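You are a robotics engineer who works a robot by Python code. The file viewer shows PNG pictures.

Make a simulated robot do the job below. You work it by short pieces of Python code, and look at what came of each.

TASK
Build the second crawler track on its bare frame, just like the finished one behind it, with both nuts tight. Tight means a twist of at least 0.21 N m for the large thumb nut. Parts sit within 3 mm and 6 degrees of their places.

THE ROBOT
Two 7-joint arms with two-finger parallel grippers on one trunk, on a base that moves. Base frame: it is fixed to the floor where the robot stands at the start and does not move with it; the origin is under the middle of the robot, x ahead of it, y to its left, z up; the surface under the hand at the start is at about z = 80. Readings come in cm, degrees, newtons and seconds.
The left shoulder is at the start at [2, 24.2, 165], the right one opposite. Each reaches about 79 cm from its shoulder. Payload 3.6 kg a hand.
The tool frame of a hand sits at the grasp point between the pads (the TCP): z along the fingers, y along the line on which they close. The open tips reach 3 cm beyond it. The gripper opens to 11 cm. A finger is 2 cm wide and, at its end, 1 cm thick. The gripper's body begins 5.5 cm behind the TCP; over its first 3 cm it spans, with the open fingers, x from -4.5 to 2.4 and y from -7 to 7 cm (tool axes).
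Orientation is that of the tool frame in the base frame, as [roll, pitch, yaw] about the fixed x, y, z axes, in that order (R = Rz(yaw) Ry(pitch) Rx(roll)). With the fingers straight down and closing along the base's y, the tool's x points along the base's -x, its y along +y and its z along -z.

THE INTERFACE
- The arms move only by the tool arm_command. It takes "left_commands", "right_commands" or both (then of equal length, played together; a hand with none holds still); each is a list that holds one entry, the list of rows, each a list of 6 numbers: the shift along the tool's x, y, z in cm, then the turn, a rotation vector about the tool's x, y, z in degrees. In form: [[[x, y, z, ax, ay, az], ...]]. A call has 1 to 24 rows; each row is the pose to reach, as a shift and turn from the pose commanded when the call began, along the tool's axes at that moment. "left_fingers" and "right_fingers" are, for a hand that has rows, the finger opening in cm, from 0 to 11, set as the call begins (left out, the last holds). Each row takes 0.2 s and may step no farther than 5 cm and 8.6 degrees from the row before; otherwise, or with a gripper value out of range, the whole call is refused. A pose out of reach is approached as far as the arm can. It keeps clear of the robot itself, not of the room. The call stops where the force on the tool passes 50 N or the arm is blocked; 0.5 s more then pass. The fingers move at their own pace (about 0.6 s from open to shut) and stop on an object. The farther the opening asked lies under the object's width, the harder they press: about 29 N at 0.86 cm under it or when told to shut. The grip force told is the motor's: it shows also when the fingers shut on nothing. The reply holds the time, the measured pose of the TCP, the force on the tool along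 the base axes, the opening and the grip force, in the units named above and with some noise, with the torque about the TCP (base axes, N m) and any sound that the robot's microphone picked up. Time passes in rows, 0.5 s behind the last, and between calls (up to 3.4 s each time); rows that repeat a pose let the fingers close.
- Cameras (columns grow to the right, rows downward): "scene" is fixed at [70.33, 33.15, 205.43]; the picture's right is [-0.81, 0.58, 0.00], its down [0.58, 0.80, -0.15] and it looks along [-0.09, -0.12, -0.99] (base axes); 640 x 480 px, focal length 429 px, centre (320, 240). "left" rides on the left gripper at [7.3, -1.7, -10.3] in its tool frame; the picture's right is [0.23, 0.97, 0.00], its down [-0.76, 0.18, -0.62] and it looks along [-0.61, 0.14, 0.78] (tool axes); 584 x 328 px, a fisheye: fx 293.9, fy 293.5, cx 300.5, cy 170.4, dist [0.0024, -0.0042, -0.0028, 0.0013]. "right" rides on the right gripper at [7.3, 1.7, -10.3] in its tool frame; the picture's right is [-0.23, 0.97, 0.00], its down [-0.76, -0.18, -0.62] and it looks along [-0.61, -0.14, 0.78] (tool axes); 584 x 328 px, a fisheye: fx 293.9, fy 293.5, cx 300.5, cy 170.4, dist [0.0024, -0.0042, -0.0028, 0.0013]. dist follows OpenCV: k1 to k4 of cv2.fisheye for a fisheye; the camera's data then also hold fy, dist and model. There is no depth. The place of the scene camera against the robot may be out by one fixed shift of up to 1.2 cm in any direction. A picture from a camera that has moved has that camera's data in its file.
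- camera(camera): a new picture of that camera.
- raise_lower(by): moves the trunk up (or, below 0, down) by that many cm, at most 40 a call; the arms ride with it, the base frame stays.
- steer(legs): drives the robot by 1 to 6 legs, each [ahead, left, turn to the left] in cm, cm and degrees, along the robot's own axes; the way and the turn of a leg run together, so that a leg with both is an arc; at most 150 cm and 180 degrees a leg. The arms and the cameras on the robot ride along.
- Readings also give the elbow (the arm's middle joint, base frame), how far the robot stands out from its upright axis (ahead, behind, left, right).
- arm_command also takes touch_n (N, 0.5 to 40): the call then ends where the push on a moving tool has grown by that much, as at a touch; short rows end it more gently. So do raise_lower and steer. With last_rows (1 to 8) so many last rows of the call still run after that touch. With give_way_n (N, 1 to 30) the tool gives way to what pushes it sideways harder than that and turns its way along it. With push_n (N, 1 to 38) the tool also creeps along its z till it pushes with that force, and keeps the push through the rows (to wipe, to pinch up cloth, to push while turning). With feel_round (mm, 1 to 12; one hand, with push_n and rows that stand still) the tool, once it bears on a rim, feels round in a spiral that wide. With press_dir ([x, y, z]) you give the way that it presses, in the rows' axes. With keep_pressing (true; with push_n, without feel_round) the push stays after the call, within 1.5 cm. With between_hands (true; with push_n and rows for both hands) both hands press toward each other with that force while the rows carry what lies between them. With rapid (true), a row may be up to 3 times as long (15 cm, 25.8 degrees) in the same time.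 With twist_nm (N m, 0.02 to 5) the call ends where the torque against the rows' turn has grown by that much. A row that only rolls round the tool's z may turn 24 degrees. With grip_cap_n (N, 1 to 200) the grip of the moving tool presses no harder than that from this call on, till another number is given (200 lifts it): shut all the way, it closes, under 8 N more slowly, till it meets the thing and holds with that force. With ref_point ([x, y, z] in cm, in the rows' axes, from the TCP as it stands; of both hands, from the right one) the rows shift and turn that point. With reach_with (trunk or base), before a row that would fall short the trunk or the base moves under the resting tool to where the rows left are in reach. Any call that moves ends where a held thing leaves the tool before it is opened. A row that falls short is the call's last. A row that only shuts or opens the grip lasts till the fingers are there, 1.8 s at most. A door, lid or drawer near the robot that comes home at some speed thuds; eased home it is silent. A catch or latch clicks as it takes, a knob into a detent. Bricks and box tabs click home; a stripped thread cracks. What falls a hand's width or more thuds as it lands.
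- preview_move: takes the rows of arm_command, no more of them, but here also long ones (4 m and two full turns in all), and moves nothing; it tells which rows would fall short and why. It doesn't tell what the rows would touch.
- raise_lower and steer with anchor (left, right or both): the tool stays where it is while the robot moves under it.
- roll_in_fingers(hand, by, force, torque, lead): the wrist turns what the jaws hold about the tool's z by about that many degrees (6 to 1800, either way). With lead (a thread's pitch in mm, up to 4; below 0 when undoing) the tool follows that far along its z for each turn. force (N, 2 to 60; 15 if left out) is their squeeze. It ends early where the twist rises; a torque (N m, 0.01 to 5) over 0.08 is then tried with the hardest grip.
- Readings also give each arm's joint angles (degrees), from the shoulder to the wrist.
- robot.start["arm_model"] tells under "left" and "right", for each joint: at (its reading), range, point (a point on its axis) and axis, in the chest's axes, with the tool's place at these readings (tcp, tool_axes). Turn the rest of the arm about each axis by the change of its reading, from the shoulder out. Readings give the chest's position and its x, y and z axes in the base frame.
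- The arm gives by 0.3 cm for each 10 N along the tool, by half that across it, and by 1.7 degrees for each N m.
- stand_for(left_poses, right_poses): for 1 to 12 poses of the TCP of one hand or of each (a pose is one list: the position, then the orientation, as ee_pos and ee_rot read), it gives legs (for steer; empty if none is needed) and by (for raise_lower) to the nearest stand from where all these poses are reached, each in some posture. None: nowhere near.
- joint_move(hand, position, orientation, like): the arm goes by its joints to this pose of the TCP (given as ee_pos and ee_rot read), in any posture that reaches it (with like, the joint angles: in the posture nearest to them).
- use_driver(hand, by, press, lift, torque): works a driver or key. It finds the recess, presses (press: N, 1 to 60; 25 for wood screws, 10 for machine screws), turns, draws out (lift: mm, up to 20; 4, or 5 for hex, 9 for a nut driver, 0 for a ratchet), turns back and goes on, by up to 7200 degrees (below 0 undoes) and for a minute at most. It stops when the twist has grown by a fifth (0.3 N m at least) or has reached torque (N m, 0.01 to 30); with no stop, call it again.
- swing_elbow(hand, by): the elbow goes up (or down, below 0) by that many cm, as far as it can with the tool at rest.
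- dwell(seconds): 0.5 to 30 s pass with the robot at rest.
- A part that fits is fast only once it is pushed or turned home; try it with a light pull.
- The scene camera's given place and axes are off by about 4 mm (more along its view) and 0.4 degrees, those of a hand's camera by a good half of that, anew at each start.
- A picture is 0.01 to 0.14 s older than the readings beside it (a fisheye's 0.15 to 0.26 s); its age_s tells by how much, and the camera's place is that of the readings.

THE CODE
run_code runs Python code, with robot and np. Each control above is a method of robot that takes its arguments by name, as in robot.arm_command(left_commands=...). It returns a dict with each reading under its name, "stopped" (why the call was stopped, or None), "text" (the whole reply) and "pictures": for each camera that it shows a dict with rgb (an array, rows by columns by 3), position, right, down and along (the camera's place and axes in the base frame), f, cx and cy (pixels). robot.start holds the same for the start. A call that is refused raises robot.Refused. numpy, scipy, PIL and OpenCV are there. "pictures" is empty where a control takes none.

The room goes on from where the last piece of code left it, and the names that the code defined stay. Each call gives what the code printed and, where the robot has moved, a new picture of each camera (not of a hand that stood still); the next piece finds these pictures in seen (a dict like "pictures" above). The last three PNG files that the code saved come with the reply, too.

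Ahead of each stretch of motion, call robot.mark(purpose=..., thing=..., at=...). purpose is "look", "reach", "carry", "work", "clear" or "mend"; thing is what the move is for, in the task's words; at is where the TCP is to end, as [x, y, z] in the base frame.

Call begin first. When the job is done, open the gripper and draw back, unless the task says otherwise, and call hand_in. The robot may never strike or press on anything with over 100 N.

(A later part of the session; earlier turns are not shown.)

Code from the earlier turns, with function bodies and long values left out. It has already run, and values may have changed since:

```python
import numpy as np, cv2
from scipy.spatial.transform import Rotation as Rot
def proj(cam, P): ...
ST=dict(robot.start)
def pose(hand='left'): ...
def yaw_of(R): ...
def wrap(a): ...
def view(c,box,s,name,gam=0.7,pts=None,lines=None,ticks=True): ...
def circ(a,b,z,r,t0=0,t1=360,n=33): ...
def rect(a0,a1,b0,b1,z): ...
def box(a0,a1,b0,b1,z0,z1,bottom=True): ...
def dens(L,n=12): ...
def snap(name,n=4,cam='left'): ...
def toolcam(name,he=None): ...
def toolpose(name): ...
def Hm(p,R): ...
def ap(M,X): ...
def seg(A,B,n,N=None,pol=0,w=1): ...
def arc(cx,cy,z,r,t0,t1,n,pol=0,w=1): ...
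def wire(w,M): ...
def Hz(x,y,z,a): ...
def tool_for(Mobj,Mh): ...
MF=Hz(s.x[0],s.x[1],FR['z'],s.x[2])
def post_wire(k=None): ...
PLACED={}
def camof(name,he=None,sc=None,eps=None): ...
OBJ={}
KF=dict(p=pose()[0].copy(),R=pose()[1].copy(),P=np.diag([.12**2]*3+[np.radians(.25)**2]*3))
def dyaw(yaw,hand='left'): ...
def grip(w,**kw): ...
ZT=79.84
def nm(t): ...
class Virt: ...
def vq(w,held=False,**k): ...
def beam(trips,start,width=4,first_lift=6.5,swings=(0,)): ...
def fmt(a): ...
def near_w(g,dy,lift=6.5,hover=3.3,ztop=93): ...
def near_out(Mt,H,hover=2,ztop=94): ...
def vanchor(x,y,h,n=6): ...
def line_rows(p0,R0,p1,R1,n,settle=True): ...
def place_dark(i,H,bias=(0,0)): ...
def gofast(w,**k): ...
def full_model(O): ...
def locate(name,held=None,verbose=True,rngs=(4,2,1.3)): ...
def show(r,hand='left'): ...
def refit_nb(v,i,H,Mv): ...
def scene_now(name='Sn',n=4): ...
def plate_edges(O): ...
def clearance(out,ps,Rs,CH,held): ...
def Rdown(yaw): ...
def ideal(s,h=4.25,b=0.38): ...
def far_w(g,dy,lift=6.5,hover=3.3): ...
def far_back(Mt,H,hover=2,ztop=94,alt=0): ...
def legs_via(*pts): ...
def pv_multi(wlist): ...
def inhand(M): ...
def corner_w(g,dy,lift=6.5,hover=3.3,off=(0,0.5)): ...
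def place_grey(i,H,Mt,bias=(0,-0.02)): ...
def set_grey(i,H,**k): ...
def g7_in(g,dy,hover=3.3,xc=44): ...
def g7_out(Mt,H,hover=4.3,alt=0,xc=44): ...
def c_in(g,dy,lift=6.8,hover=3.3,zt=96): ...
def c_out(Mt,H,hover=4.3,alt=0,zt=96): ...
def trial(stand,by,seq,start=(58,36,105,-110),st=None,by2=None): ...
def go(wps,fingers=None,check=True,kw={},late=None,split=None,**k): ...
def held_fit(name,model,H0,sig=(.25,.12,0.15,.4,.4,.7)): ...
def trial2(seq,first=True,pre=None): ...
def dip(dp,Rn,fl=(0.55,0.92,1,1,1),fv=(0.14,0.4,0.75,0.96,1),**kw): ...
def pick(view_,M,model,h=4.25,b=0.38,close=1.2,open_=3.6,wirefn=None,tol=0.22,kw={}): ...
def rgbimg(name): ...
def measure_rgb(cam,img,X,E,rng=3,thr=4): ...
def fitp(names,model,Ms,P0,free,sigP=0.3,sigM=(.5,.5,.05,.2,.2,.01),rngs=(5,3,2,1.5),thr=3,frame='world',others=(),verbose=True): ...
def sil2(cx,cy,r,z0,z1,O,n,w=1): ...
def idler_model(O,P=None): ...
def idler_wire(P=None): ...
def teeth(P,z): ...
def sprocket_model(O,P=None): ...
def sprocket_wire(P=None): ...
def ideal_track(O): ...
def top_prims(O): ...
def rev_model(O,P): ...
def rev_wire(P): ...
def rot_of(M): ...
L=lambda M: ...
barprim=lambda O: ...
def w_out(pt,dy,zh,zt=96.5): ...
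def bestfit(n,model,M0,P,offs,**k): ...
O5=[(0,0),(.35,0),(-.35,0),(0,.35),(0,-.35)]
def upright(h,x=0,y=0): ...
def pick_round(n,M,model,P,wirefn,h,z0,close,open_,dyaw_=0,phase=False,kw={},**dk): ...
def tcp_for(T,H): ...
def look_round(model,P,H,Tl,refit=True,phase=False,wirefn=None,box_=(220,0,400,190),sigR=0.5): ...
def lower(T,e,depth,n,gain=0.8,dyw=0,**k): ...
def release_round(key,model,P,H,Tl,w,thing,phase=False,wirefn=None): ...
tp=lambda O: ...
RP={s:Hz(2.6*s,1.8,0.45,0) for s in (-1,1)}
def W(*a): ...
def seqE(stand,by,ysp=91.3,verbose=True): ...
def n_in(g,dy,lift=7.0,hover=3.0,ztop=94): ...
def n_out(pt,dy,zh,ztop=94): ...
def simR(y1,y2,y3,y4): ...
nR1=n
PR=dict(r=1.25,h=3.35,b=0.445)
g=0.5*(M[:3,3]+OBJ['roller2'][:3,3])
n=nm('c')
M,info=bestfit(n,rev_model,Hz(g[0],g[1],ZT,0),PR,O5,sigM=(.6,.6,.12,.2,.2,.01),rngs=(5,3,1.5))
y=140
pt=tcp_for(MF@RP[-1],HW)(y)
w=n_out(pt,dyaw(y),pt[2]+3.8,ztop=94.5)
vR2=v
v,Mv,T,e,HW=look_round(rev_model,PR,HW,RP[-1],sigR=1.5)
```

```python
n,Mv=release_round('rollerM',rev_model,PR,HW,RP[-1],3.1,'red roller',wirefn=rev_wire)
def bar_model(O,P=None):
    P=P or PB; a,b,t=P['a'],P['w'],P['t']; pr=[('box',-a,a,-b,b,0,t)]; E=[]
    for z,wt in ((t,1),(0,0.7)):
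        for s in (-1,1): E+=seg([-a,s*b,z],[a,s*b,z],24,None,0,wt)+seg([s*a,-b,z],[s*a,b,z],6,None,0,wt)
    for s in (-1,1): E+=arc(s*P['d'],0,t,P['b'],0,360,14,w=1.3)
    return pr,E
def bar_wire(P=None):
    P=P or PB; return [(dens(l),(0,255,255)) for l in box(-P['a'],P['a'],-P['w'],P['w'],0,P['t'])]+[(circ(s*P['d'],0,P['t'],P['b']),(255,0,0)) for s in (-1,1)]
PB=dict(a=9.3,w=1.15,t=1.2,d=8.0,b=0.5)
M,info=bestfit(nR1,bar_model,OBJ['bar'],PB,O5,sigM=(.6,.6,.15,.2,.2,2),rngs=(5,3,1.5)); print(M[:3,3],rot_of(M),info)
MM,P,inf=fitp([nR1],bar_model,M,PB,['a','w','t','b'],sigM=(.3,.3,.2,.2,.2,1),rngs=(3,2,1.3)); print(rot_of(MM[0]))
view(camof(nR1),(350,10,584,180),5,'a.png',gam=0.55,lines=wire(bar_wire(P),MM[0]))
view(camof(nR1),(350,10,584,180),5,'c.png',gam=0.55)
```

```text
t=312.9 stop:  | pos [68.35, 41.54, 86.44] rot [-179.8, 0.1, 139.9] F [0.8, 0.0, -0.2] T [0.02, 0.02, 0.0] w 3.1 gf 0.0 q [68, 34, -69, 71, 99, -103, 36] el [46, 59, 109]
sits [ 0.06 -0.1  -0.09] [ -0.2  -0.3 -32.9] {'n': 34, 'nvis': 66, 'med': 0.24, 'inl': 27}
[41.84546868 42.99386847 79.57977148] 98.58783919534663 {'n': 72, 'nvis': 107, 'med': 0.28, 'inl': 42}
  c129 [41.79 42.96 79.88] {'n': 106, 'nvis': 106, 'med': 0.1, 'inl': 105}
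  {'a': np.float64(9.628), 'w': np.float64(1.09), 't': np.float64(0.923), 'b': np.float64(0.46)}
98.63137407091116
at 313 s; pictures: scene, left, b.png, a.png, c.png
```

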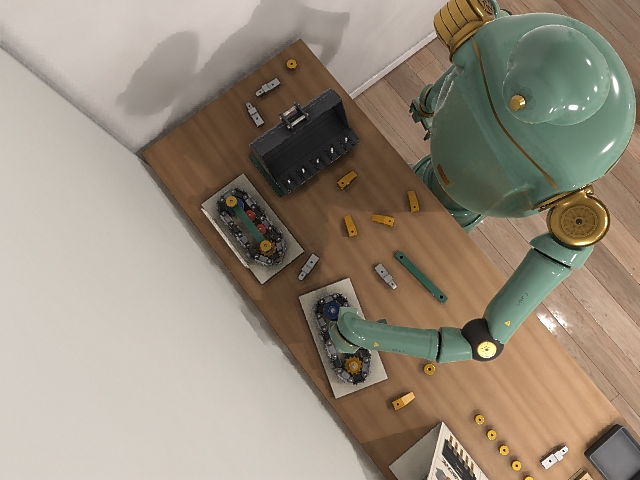

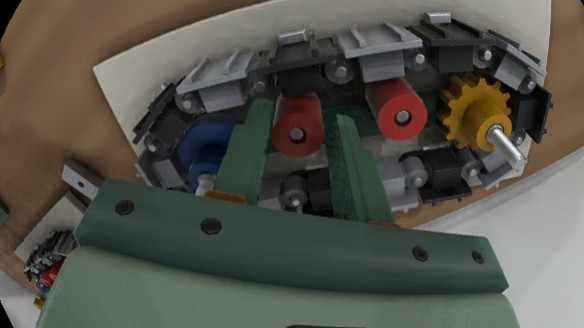

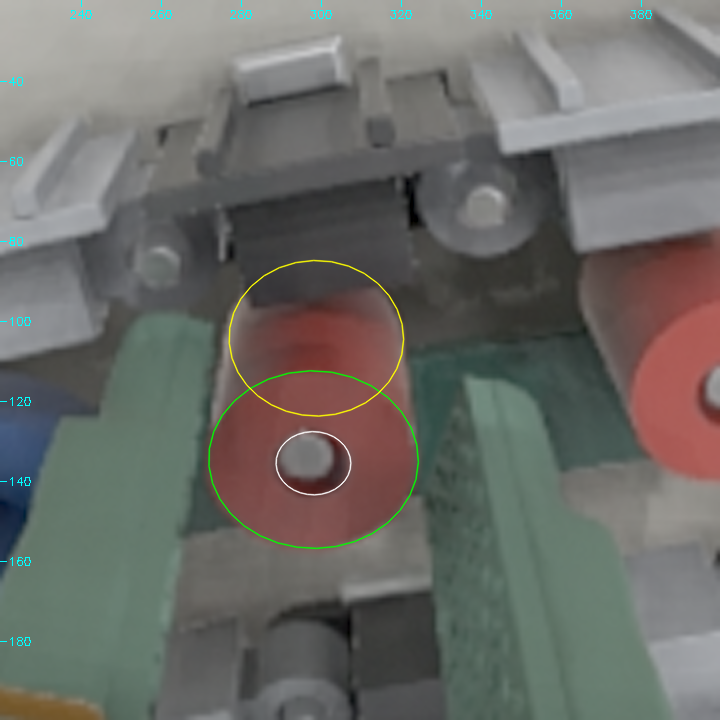

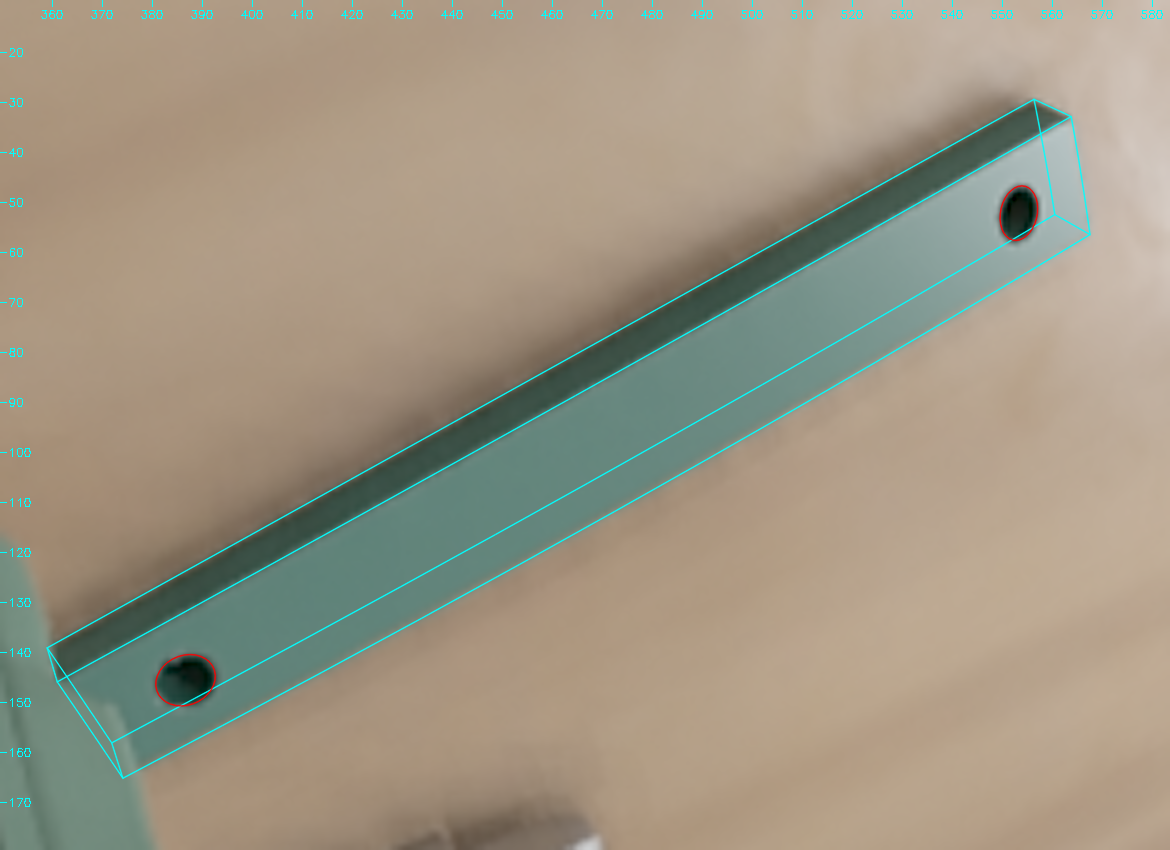

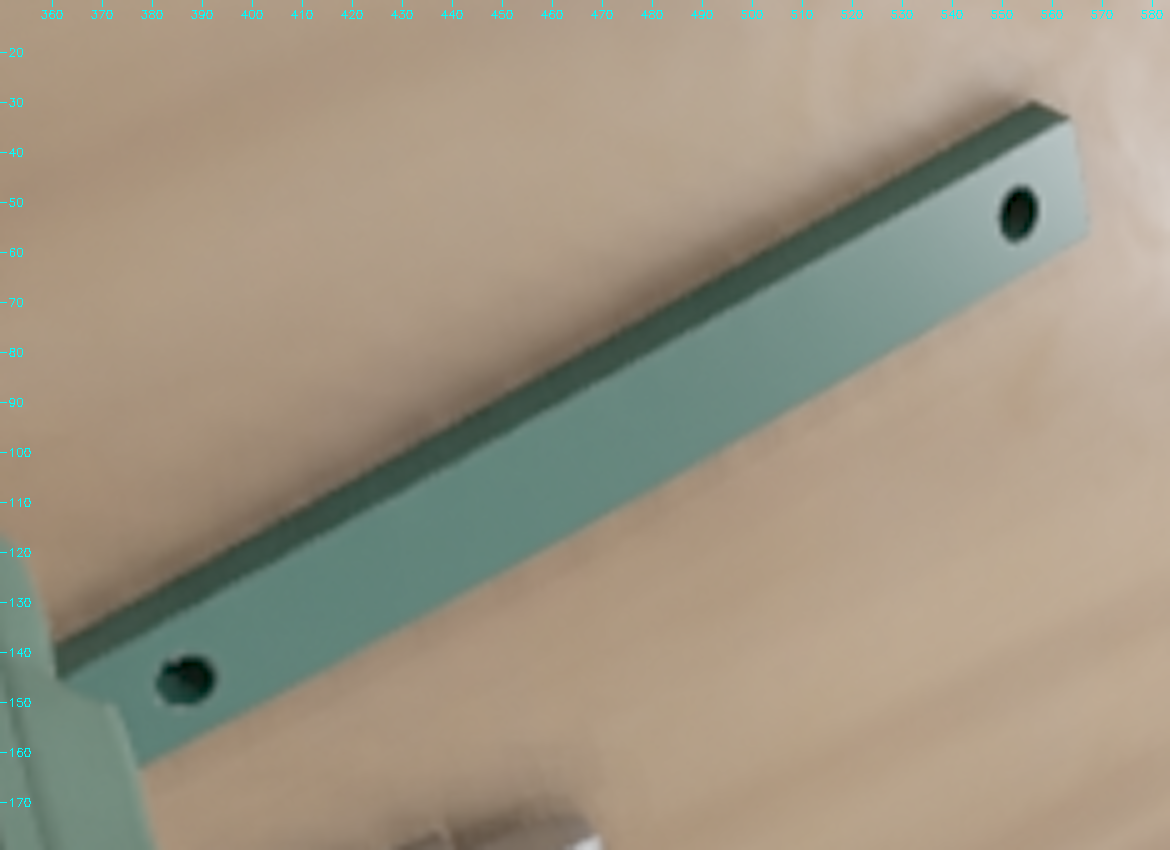

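```python
PB=dict(a=9.62,w=1.1,t=0.91,d=8.0,b=0.46); OBJ['bar']=Hz(41.85,42.97,ZT,98.63); BAR=Hz(0,0,4.05,0)
tc=toolcam(vR2)
for off in (2.5,2.8,3.1,3.4):
    print(off,proj(tc,np.array([[8-off+0.46,0,2.3],[8-off,0,2.3],[8-off,0,4.0]])).round(0).tolist())
off=3.1; HB=upright(3.2,-off)
with Virt():
    g,Rg=tool_for(OBJ['bar'],HB); a=vq(n_in(g,dyaw(yaw_of(Rg)),hover=2.5)); print(g,fmt(a),a['clk']); a=vq([[*g,0]]); print(fmt(a),a['clk'])
    pt,Rt=tool_for(MF@BAR,HB); dy=dyaw(yaw_of(Rt)); p=KF['p']
    w=[[p[0]+0.4,p[1],p[2]+2.5,0],[p[0]+4,p[1],p[2]+5.5,dy*.05],[pt[0]-12,pt[1],93.3,dy*.85],[pt[0]-2,pt[1],92.6,dy],[pt[0],pt[1],pt[2]+3.3,dy]]
    a=vq(w,held=True); print(pt,fmt(a),a['clk']); a=vq([[*pt,0]]); print(fmt(a),a['clk'])
```

```text
2.5 [[332.0, 13.0], [329.0, 23.0], [326.0, 17.0]]
2.8 [[330.0, 19.0], [328.0, 29.0], [324.0, 23.0]]
3.1 [[328.0, 26.0], [326.0, 36.0], [323.0, 29.0]]
3.4 [[327.0, 32.0], [324.0, 42.0], [321.0, 34.0]]
[41.38483559 46.03490164 83.04      ] n11 mg8(j4) err0.0 cl4.0 q[46, 66, -74, 136, 85, -100, 29] el[34, 74, 110] dq12 q6 113 {}
n2 mg10(j4) err0.0 cl4.0 q[43, 64, -75, 132, 80, -97, 27] el[34, 73, 109] dq3 q6 98 {}
[71.35528448 46.42959028 88.29231237] n11 mg10(j4) err0.0 cl4.0 q[71, 37, -61, 66, 103, -113, -34] el[46, 60, 111] dq11 q6 115 {}
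n2 mg45(j4) err0.0 cl4.0 q[68, 35, -61, 63, 98, -108, -38] el[46, 60, 109] dq3 q6 110 {}
at 313 s; pictures: none, as the robot has not moved
```

```python
off=2.8; HB=upright(3.2,-off); g,Rg=tool_for(OBJ['bar'],HB); w=n_in(g,dyaw(yaw_of(Rg)),hover=2.3)
robot.mark(purpose='reach',thing='green top bar',at=[round(float(a),1) for a in g])
r=go(w)
n=nm('c'); snap(n,6); M,info=bestfit(n,bar_model,OBJ['bar'],PB,O5,sigM=(.6,.6,.25,.2,.2,2),rngs=(5,3,1.5)); print(M[:3,3],rot_of(M),info); nB=n
print((np.linalg.inv(Hm(*toolpose(n)))@M)[:3,3])
view(camof(n),(230,0,400,220),4,'c.png',gam=0.55,lines=wire(bar_wire(),M))
```

```text
t=315.6 stop:  | pos [41.29, 45.57, 85.45] rot [179.9, 0.0, 98.9] F [-0.3, 0.5, 0.6] T [-0.01, 0.01, 0.02] w 3.1 gf 0.1 q [48, 65, -75, 136, 85, -100, 31] el [35, 74, 109]
   rows 12 innov [-0.14 -0.17  0.11  0.01 -0.1   0.27]
[41.73768154 42.97299838 80.00642328] 98.2852461046728 {'n': 68, 'nvis': 84, 'med': 0.32, 'inl': 56}
[-2.6546048  -0.0754644   5.52133931]
at 316 s; pictures: scene, left, c.png
```

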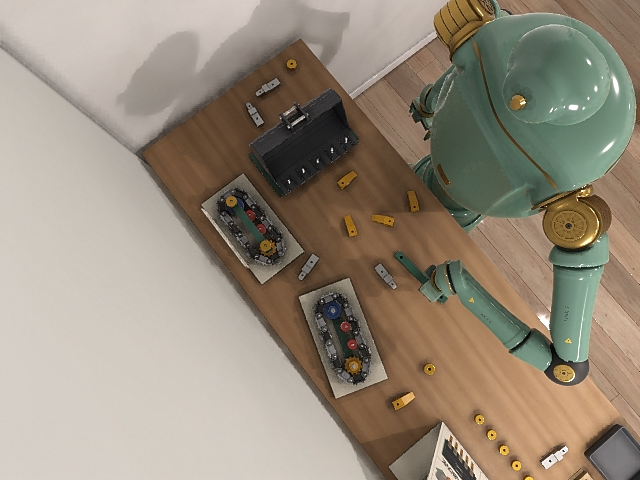

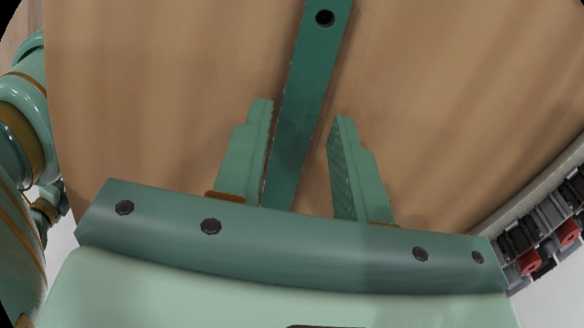

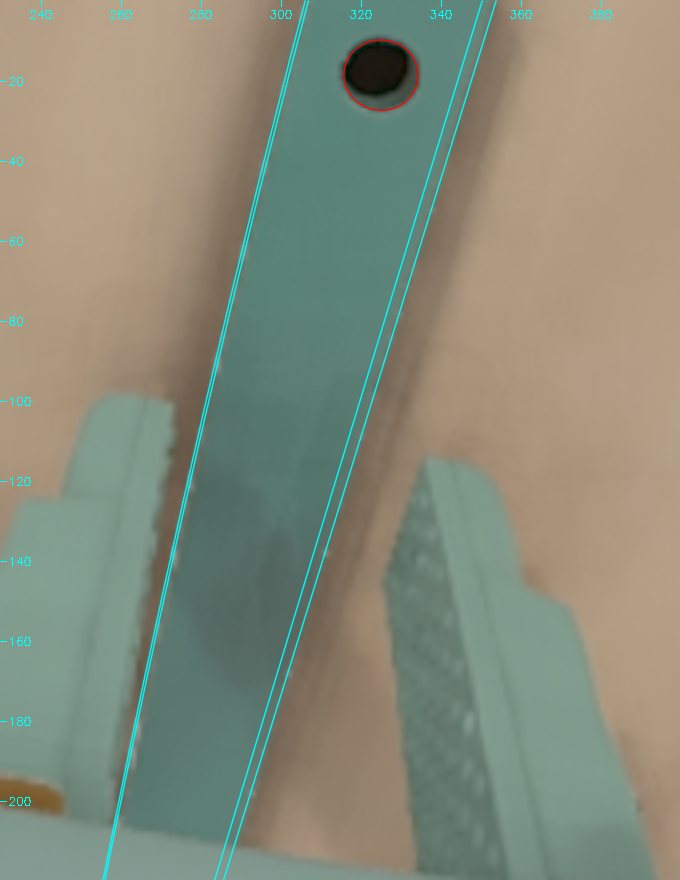

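```python
p0,R0=toolpose(n); p1,R1=tool_for(Hz(M[0,3],M[1,3],ZT,rot_of(M)),HB); dp=p1-(p0+0.45*(KF['p']-p0)); dp[2]=-2.36
r=dip(dp,Rdown(yaw_of(KF['R'])+0.7*wrap(yaw_of(R1)-yaw_of(R0))),fl=(0.6,1,1,1),fv=(0.25,0.65,0.95,1),touch_n=5)
n=nm('g'); snap(n,6); M2,info=bestfit(n,bar_model,M,PB,O5[:1],sigM=(.4,.4,.25,.2,.2,2),rngs=(4,2,1.3)); H2=np.linalg.inv(Hm(*toolpose(n)))@M2; print(H2[:3,3],rot_of(H2),info)
```

```text
t=317.0 stop:  | pos [41.36, 45.78, 82.99] rot [179.8, -0.1, 97.9] F [0.4, -0.1, -0.1] T [-0.01, 0.03, 0.0] w 3.1 gf 0.1 q [45, 64, -76, 132, 80, -97, 27] el [34, 73, 108]
[-2.87277434  0.09259992  2.9744521 ] -0.19754801475288544 {'n': 51, 'nvis': 72, 'med': 0.31, 'inl': 40}
at 317 s; pictures: scene, left
```

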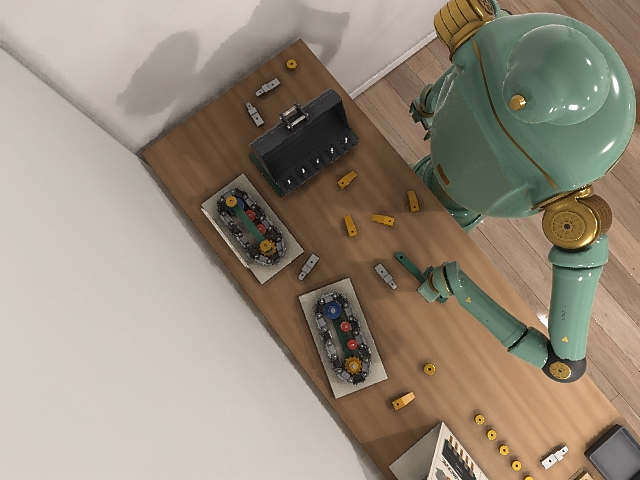

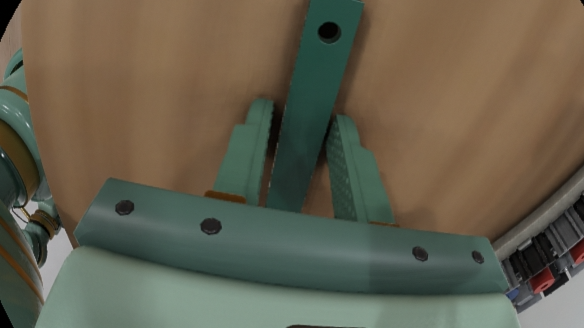

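```python
r=grip(1.1); n=nm('h'); snap(n,8); hB=n
H0=upright(3.1,H2[0,3]); HW,info=bestfit(n,bar_model,H0,PB,O5[:1],sigM=(.3,.15,.15,.5,.3,1),rngs=(4,2,1.3),frame='tool'); print(HW[:3,3],Rot.from_matrix(upright(0)[:3,:3].T@HW[:3,:3]).as_rotvec(degrees=True).round(2),info, 'front hole',ap(HW,[8,0,0.45]))
view(toolcam(n),(230,0,400,220),4,'a.png',gam=0.55,lines=wire(bar_wire(),HW))
```

```text
t=317.6 stop:  | pos [41.37, 45.79, 82.96] rot [179.8, -0.1, 97.9] F [-0.7, 0.3, 0.9] T [0.02, -0.02, 0.05] w 2.16 gf 28.9 q [45, 64, -76, 132, 80, -97, 27] el [34, 73, 108]
[-2.89275118 -0.00559366  3.01985706] [-0.02 -0.05  0.3 ] {'n': 40, 'nvis': 53, 'med': 0.29, 'inl': 35} front hole [ 5.10672947 -0.04712734  2.56259959]
at 318 s; pictures: scene, left, a.png
```

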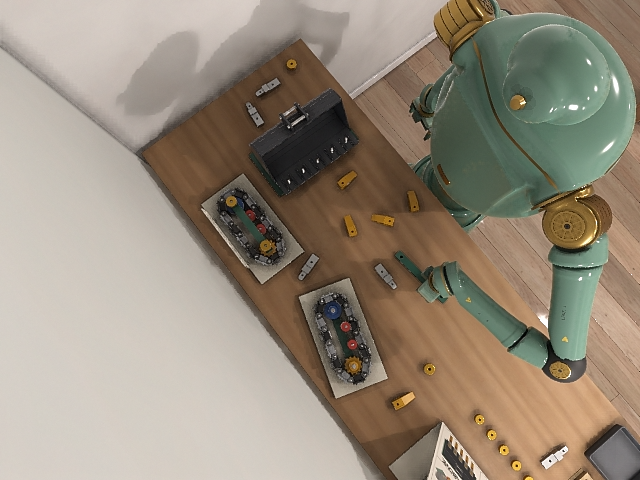

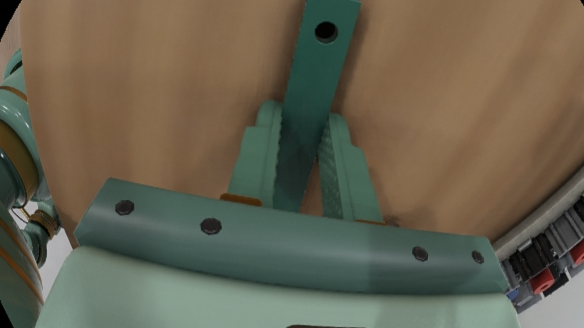

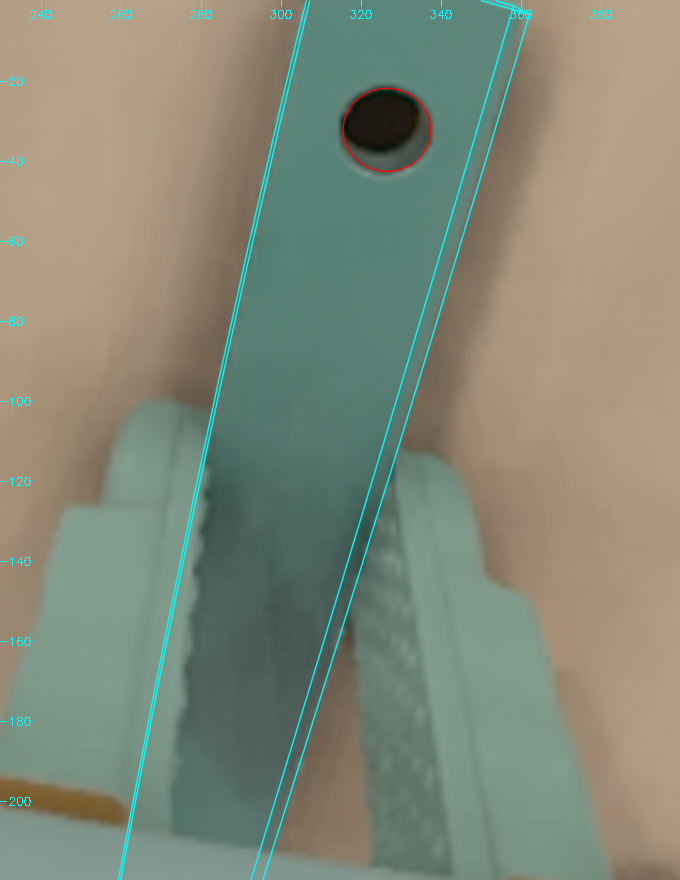

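```python
HW=upright(3.08,-2.89); pt,Rt=tool_for(MF@BAR,HW); dy=dyaw(yaw_of(Rt)); p=KF['p']
w=[[p[0]+0.3,p[1],p[2]+2.5,0],[p[0]+4,p[1],p[2]+5.8,dy*.05],[pt[0]-12,pt[1],93.3,dy*.85],[pt[0]-2,pt[1],92.6,dy],[pt[0],pt[1],pt[2]+3.4,dy]]
robot.mark(purpose='carry',thing='green top bar',at=[round(float(a),1) for a in pt])
r=go(w,vmax=3.6)
def look_bar(H):
    v=nm('p'); snap(v,8); H,info=bestfit(v,bar_model,H,PB,O5[:1],sigM=(.2,.1,.15,.5,1.0,.6),rngs=(3,1.5),frame='tool')
    Mv=locate(v,(H,lambda O:bar_model(O))); Mh=Hm(*toolpose(v))@H; D=np.linalg.inv(Mv@BAR)@Mh
    print('held',H[:3,3].round(2),Rot.from_matrix(upright(0)[:3,:3].T@H[:3,:3]).as_rotvec(degrees=True).round(2),info); print('holes',ap(D,[[8,0,0],[-8,0,0]]).round(2).tolist(),'yaw',round(rot_of(D),2))
    view(camof(v),(230,0,420,220),4,'b.png',gam=0.55,lines=wire(post_wire()[:6],Mv)+wire(bar_wire(),Mh))
    return v,Mv,Mv@BAR,(D[:3,3].round(2),np.array([0,0,rot_of(D)])),H
v,Mv,T,e,HW2=look_bar(HW)
view(camof(v),(300,5,360,60),14,'a.png',gam=0.55)
```

```text
t=320.5 stop:  | pos [71.22, 46.5, 91.6] rot [179.8, 0.1, 75.1] F [-0.4, -0.2, -1.2] T [-0.01, -0.02, 0.0] w 2.15 gf 29.1 q [71, 37, -61, 67, 103, -113, -33] el [46, 61, 110]
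   rows 13 innov [-0.08  0.27  0.03 -0.15 -0.17  0.07]
frame 41 41 [0.0, -0.06, -0.1] | with links 212 166 0.31 [0.13, 0.01, -0.02]
held [-2.9  -0.02  2.99] [-0.08 -0.25  0.32] {'n': 34, 'nvis': 53, 'med': 0.27, 'inl': 24}
holes [[8.09, 0.28, 3.56], [-7.91, 0.19, 3.55]] yaw 0.32
at 320 s; pictures: scene, left, b.png, a.png
```

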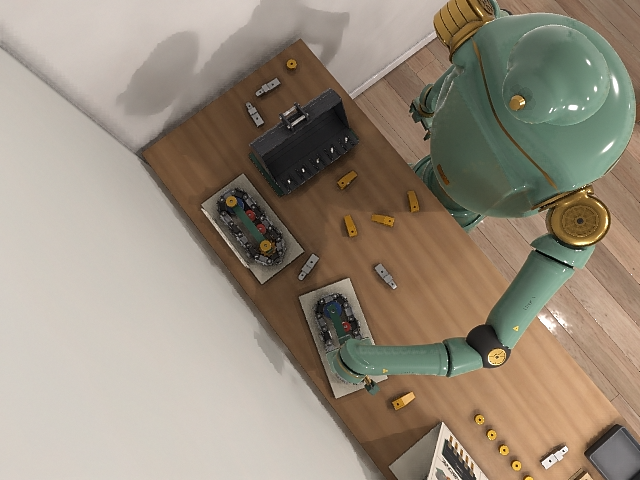

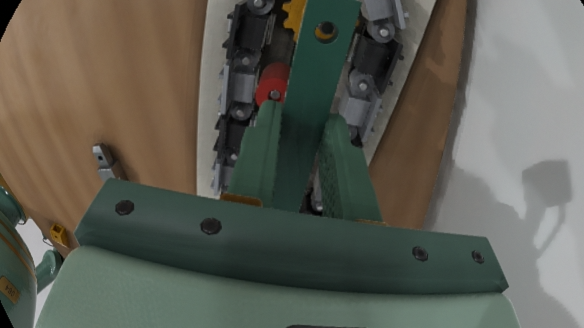

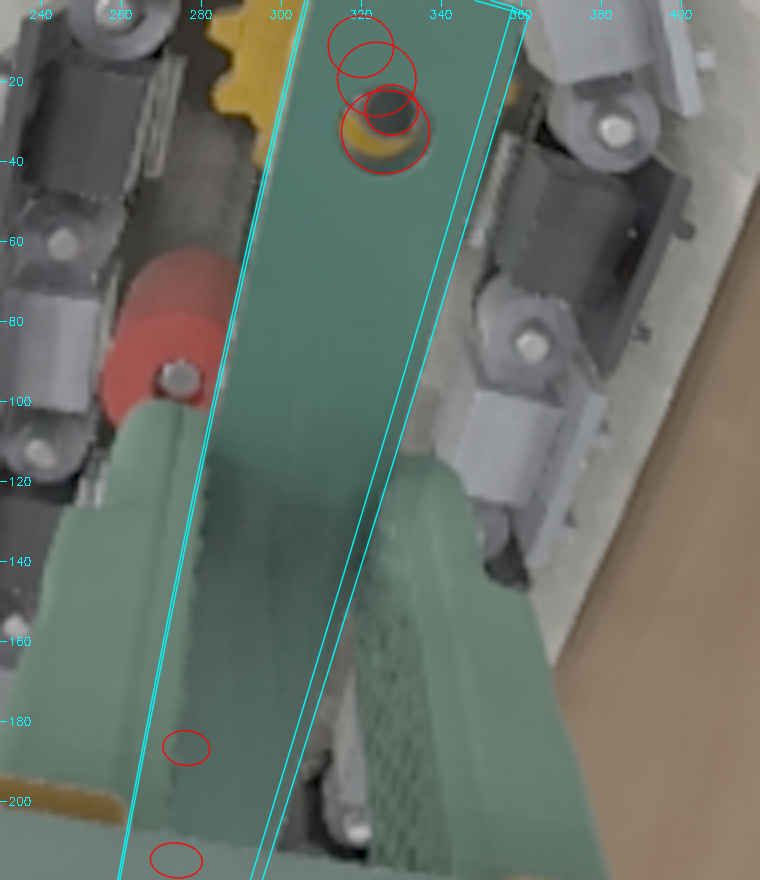

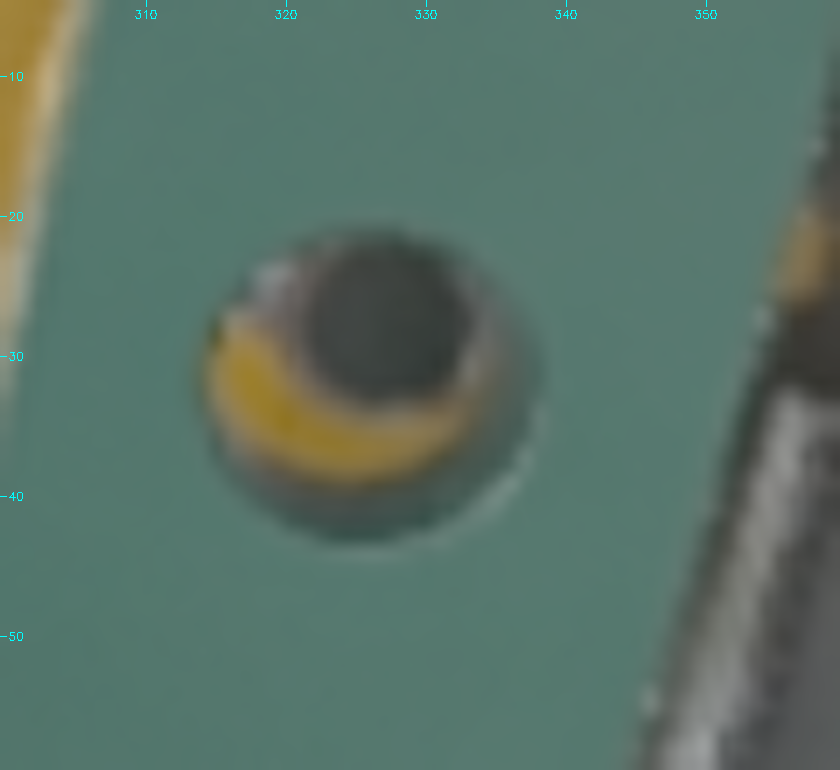

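```python
def bar_model2(O,P=None):
    P=P or PB; a,b,t=P['a'],P['w'],P['t']; pr=[('box',-a,a,-b,b,0,t)]; E=[]
    for s in (-1,1):
        z=0 if s*O[1]>b else t
        E+=seg([-a,s*b,z],[a*1.2,s*b,z],90,None,0,0.7)
    for s in (-1,1): E+=arc(s*P['d'],0,t,P['b'],0,360,20,w=1.2)
    return pr,E
for nn_ in (hB,v):
    MM,P,inf=fitp([nn_],bar_model2,upright(3.1,-2.89),PB,['w','b'],sigM=(.2,.1,.02,.1,.1,.8),rngs=(2.5,1.5,1.2),frame='tool'); H=MM[0]
    print(Rot.from_matrix(upright(0)[:3,:3].T@H[:3,:3]).as_rotvec(degrees=True).round(2),ap(H,[[8,0,0],[-8,0,0]]).round(2).tolist())
view(toolcam(v),(270,90,350,215),7,'a.png',gam=0.5,lines=wire([(dens(l),(0,255,255)) for l in [rect(-9.6,9.6,-P['w'],P['w'],P['t'])]],H))
```

```text
h144 [-2.92  0.03  3.1 ] {'n': 101, 'nvis': 110, 'med': 0.15, 'inl': 93}
  {'w': np.float64(1.082), 'b': np.float64(0.481)}
[0.   0.   0.56] [[5.08, -0.04, 3.1], [-10.92, 0.11, 3.1]]
  p145 [-2.91  0.01  3.1 ] {'n': 83, 'nvis': 111, 'med': 0.2, 'inl': 75}
  {'w': np.float64(1.101), 'b': np.float64(0.49)}
[0.   0.   0.29] [[5.09, -0.04, 3.1], [-10.91, 0.05, 3.1]]
at 320 s; pictures: a.png
```

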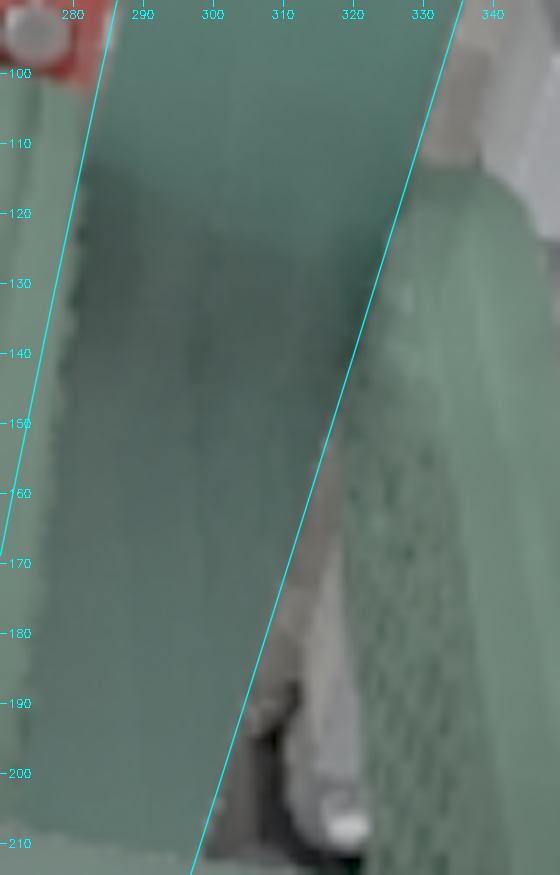

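```python
PB.update(w=1.1,b=0.49); HW=H.copy()
def look_bar(H,refit=True):
    v=nm('p'); snap(v,8); info=None
    if refit: H,info=bestfit(v,bar_model2,H,PB,O5[:1],sigM=(.08,.03,.03,.2,.5,.15),rngs=(2.5,1.3),frame='tool')
    Mv=locate(v,(H,lambda O:bar_model(O))); Mh=Hm(*toolpose(v))@H; D=np.linalg.inv(Mv@BAR)@Mh
    print('held',H[:3,3].round(2),Rot.from_matrix(upright(0)[:3,:3].T@H[:3,:3]).as_rotvec(degrees=True).round(2),info); print('holes',ap(D,[[8,0,0],[-8,0,0]]).round(2).tolist(),'yaw',round(rot_of(D),2))
    view(camof(v),(295,0,365,65),12,'b.png',gam=0.55,lines=wire(post_wire()[5:6],Mv)+wire([(circ(8,0,0,PB['b']),(0,255,255))],Mh))
    return v,Mv,Mv@BAR,(D[:3,3].round(2),np.array([0,0,rot_of(D)])),H
Mv=locate(v,(HW,lambda O:bar_model(O))); D=np.linalg.inv(Mv@BAR)@Hm(*toolpose(v))@HW; e=(D[:3,3],np.array([0,0,rot_of(D)])); print(e)
r=lower(T,e,0.7,1,gain=0.8,dyw=-0.7*e[1][2],lead=0.3)
v,Mv,T,e,HW=look_bar(HW)
```

```text
frame 41 41 [0.0, -0.06, -0.1] | with links 212 166 0.31 [0.13, 0.01, -0.02]
(array([0.08942431, 0.20739224, 3.44347464]), array([0.        , 0.        , 0.29784599]))
t=321.3 stop:  | pos [71.35, 46.23, 90.88] rot [179.8, 0.0, 74.7] F [-0.9, 0.4, -0.8] T [0.01, 0.01, 0.0] w 2.15 gf 29.0 q [70, 36, -61, 66, 102, -112, -35] el [46, 61, 110]
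frame 38 38 [0.0, 0.16, -0.07] | with links 242 160 0.4 [0.07, 0.0, -0.02]
held [-2.91  0.01  3.08] [ 0.01 -0.22  0.43] {'n': 89, 'nvis': 111, 'med': 0.25, 'inl': 74}
holes [[7.94, -0.2, 2.81], [-8.06, -0.23, 2.75]] yaw 0.11
at 321 s; pictures: scene, left, b.png
```

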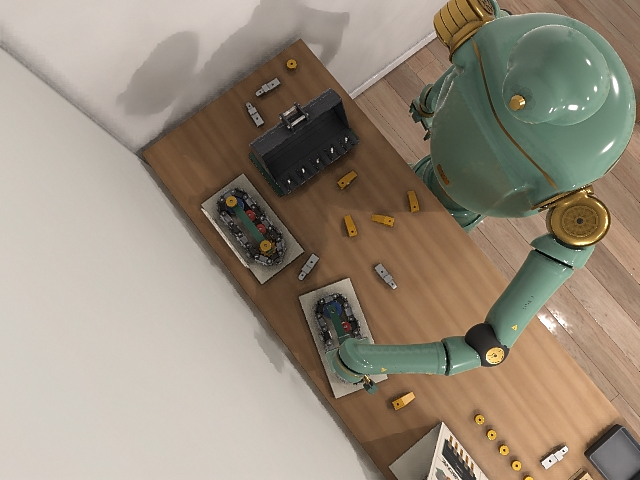

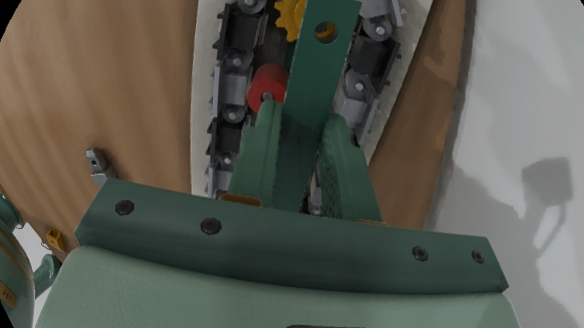

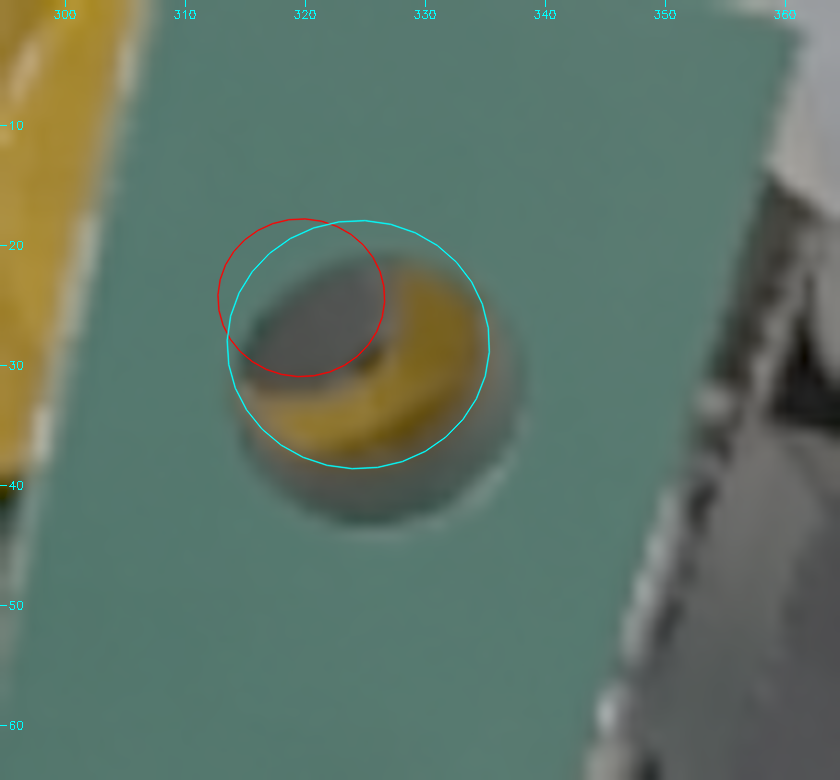

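```python
print(KF['p'],pose()[0])
e=(np.array([-0.01,-0.21,2.78]),e[1])
r=lower(T,e,1.2,5,gain=0.75,lead=0.03,touch_n=3.5)
v,Mv,T,e,HW=look_bar(HW)
```

```text
[71.41343006 46.18272959 90.8863338 ] [71.35 46.23 90.88]
t=323.1 stop:  | pos [71.3, 46.16, 89.49] rot [179.8, 0.0, 74.7] F [-0.1, 1.0, -1.1] T [0.02, 0.02, -0.08] w 2.15 gf 28.8 q [69, 36, -61, 65, 100, -110, -36] el [46, 60, 110]
frame 38 37 [0.0, 0.05, -0.16] | with links 217 152 0.35 [0.05, 0.0, -0.02]
held [-2.92  0.01  3.08] [-0.01 -0.34  0.43] {'n': 97, 'nvis': 110, 'med': 0.19, 'inl': 87}
holes [[7.87, -0.07, 1.54], [-8.13, -0.08, 1.45]] yaw 0.03
at 323 s; pictures: scene, left, b.png
```

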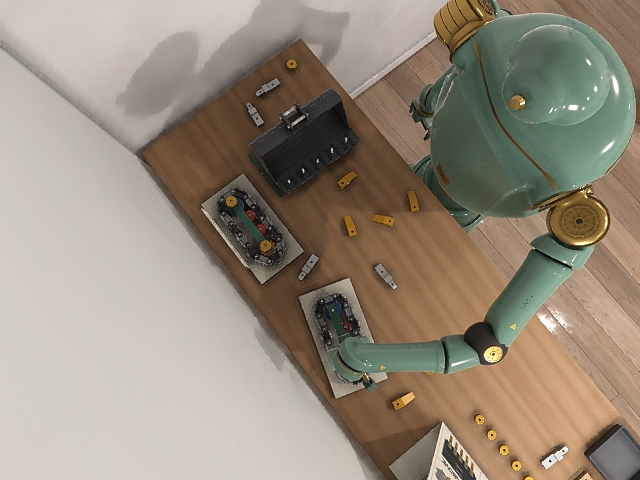

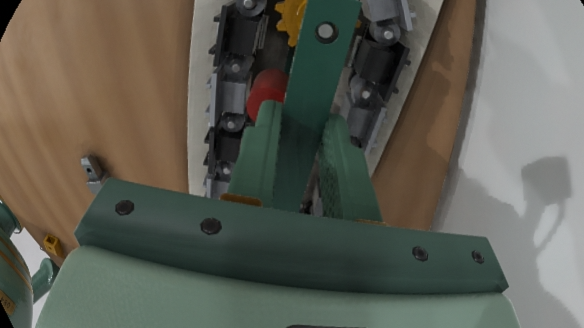

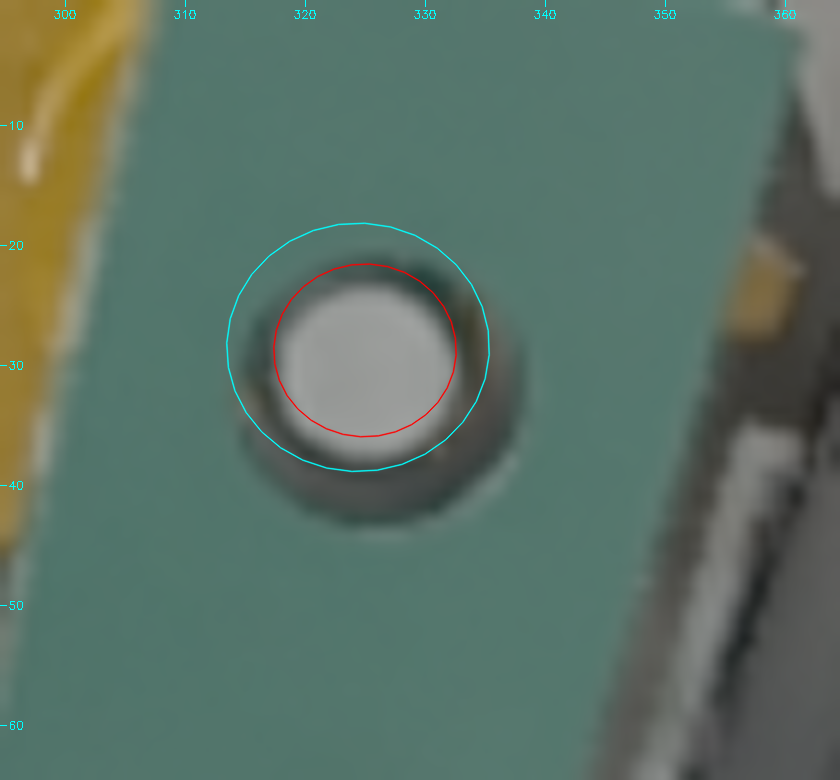

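```python
e=(np.array([-0.07,-0.07,1.45]),e[1])
r=lower(T,e,1.45+0.15,5,gain=0.5,lead=0.05,touch_n=6)
v,Mv,T,e,HW=look_bar(HW)
c=scene_now('S9',6); view(c,(295,280,395,400),8,'a.png',gam=0.7)
```

```text
t=324.7 stop:  | pos [71.32, 46.34, 88.1] rot [179.9, 0.0, 74.7] F [-0.6, 0.5, 2.4] T [0.08, 0.04, 0.03] w 2.15 gf 28.9 q [68, 35, -61, 63, 98, -107, -38] el [46, 60, 109]
frame 37 36 [-0.0, 0.11, -0.01] | with links 210 134 0.41 [0.03, -0.01, -0.01]
held [-2.97  0.01  3.09] [ 0.   -0.49  0.34] {'n': 87, 'nvis': 110, 'med': 0.2, 'inl': 78}
holes [[7.94, -0.08, 0.05], [-8.06, -0.08, -0.08]] yaw 0.01
at 325 s; pictures: scene, left, b.png, a.png
```

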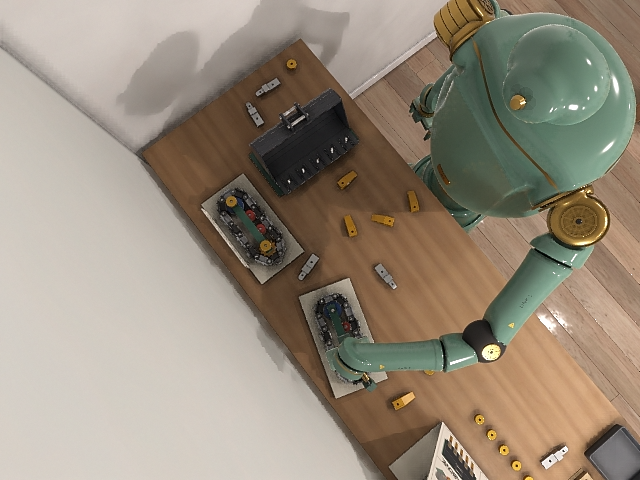

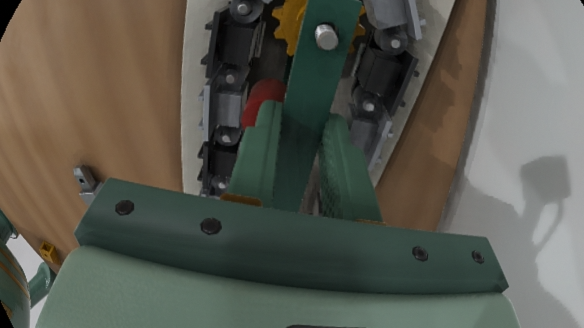

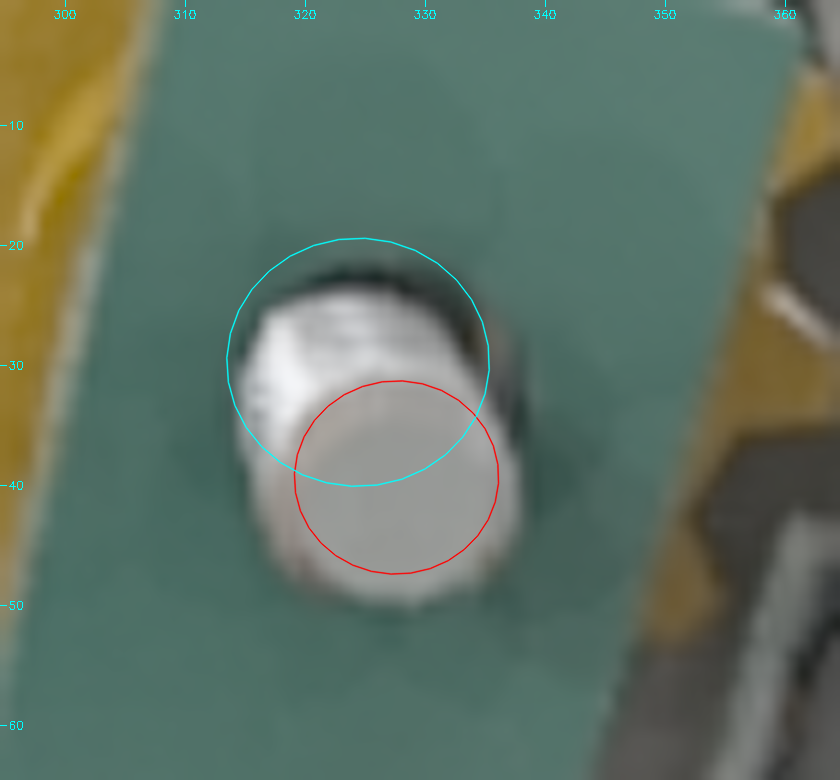

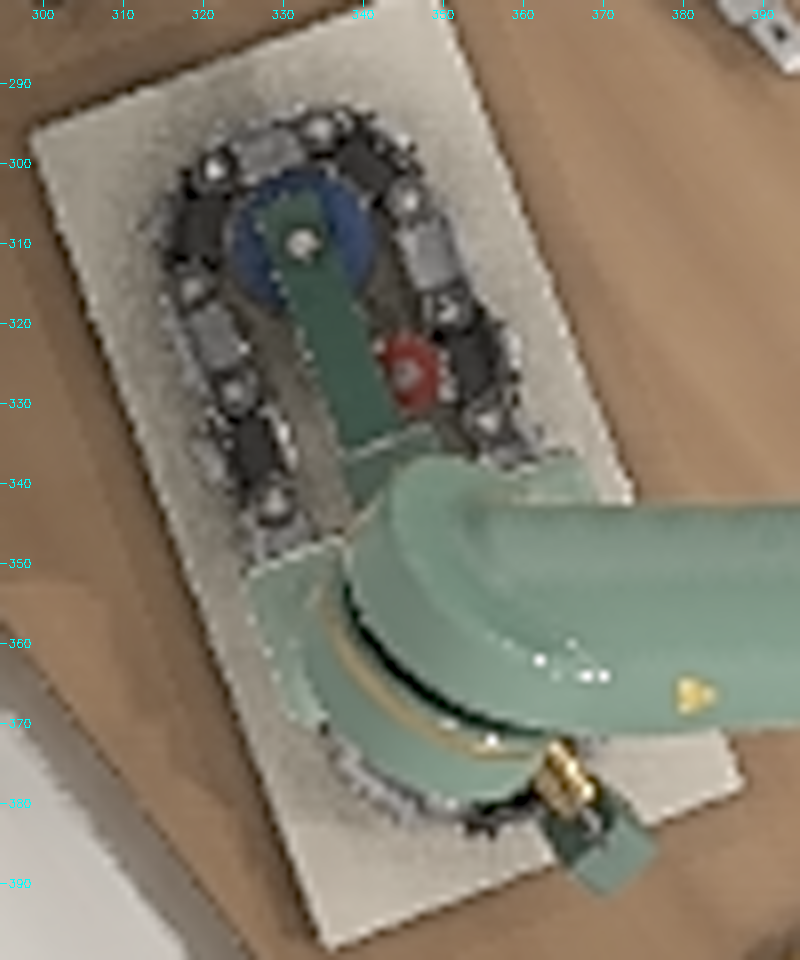

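```python
p=KF['p'].copy(); robot.mark(purpose='clear',thing='green top bar',at=[round(float(a),1) for a in (p[0],p[1],p[2]+4)])
r=grip(4.2); n=nm('r'); snap(n,6); Mv=locate(n,(HW,lambda O:bar_model(O)))
M,info=bestfit(n,bar_model2,Mv@BAR,PB,O5[:1],sigM=(.1,.1,.2,.3,.4,.5),rngs=(3,1.3)); D=np.linalg.inv(Mv)@M; print(D[:3,3].round(2),Rot.from_matrix(D[:3,:3]).as_rotvec(degrees=True).round(2),info)
PLACED['bar']=(Hz(0,0,4.05,0),lambda O:bar_model(O))
g=np.array([55.95,64.75,ZT+3.35])
for y1,y2 in ((120,180),(135,195),(165,225)):
    with Virt():
        p=KF['p']; dy=dyaw(y1); a=vq([[p[0],p[1],p[2]+2.5,0],[p[0]-3,p[1]+3,92.5,dy*.12],[g[0]+2,g[1]-2.5,g[2]+5,dy*.95],[g[0],g[1],g[2]+2.5,dy],[*g,dy]]); print(fmt(a),a['clk'])
        pt=(MF@Hz(8,0,6.4+3.35,0))[:3,3]; dy=dyaw(y2); p=KF['p']; a=vq([[p[0],p[1],p[2]+2.5,0],[p[0]+4,p[1]-3,p[2]+7,dy*.15],[pt[0]-3,pt[1]+2.5,93,dy*.95],[pt[0],pt[1],pt[2]+0.7,dy]],held=True); print(fmt(a),a['clk'])
        p=KF['p']; a=vq([[*p,-110],[*p,-216]],held=True); print(fmt(a),a['clk'])
```

```text
t=325.3 stop:  | pos [71.37, 46.28, 88.03] rot [179.9, 0.0, 74.7] F [0.4, -0.6, 0.3] T [-0.04, 0.0, -0.02] w 4.22 gf 0.0 q [68, 35, -61, 63, 98, -107, -38] el [46, 60, 109]
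frame 35 33 [-0.0, 0.04, -0.02] | with links 181 125 0.37 [0.02, 0.0, -0.01]
[-0.07 -0.08  4.08] [ 0.04 -0.05  0.01] {'n': 121, 'nvis': 144, 'med': 0.19, 'inl': 113}
n10 mg45(j4) err0.0 cl4.0 q[44, 75, -61, 96, 98, -81, -5] el[32, 76, 113] dq9 q6 112 {}
n11 mg42(j4) err0.0 cl4.0 q[73, 40, -64, 60, 104, -108, 62] el[46, 62, 112] dq10 q6 110 {}
n29 mg19(j7) err0.0 cl3.9 q[67, 37, -51, 60, 99, -116, -153] el[45, 61, 110] dq8 q6 116 {'hand:wallB': 3.9}
n12 mg45(j4) err0.0 cl4.0 q[45, 75, -62, 96, 98, -81, 10] el[32, 76, 114] dq9 q6 113 {}
n11 mg42(j4) err0.0 cl4.0 q[74, 40, -65, 60, 105, -108, 77] el[46, 62, 112] dq10 q6 109 {}
n29 mg34(j7) err0.0 cl3.9 q[68, 37, -52, 60, 99, -115, -138] el[45, 61, 110] dq8 q6 115 {'hand:wallB': 3.9}
n15 mg45(j4) err0.0 cl4.0 q[47, 75, -65, 96, 98, -80, 39] el[32, 76, 114] dq9 q6 113 {}
n11 mg42(j4) err0.0 cl4.0 q[75, 40, -67, 60, 105, -107, 107] el[46, 62, 112] dq10 q6 108 {}
n29 mg42(j4) err0.0 cl4.0 q[68, 38, -53, 60, 100, -115, -108] el[45, 61, 110] dq8 q6 115 {}
at 325 s; pictures: scene, left
```

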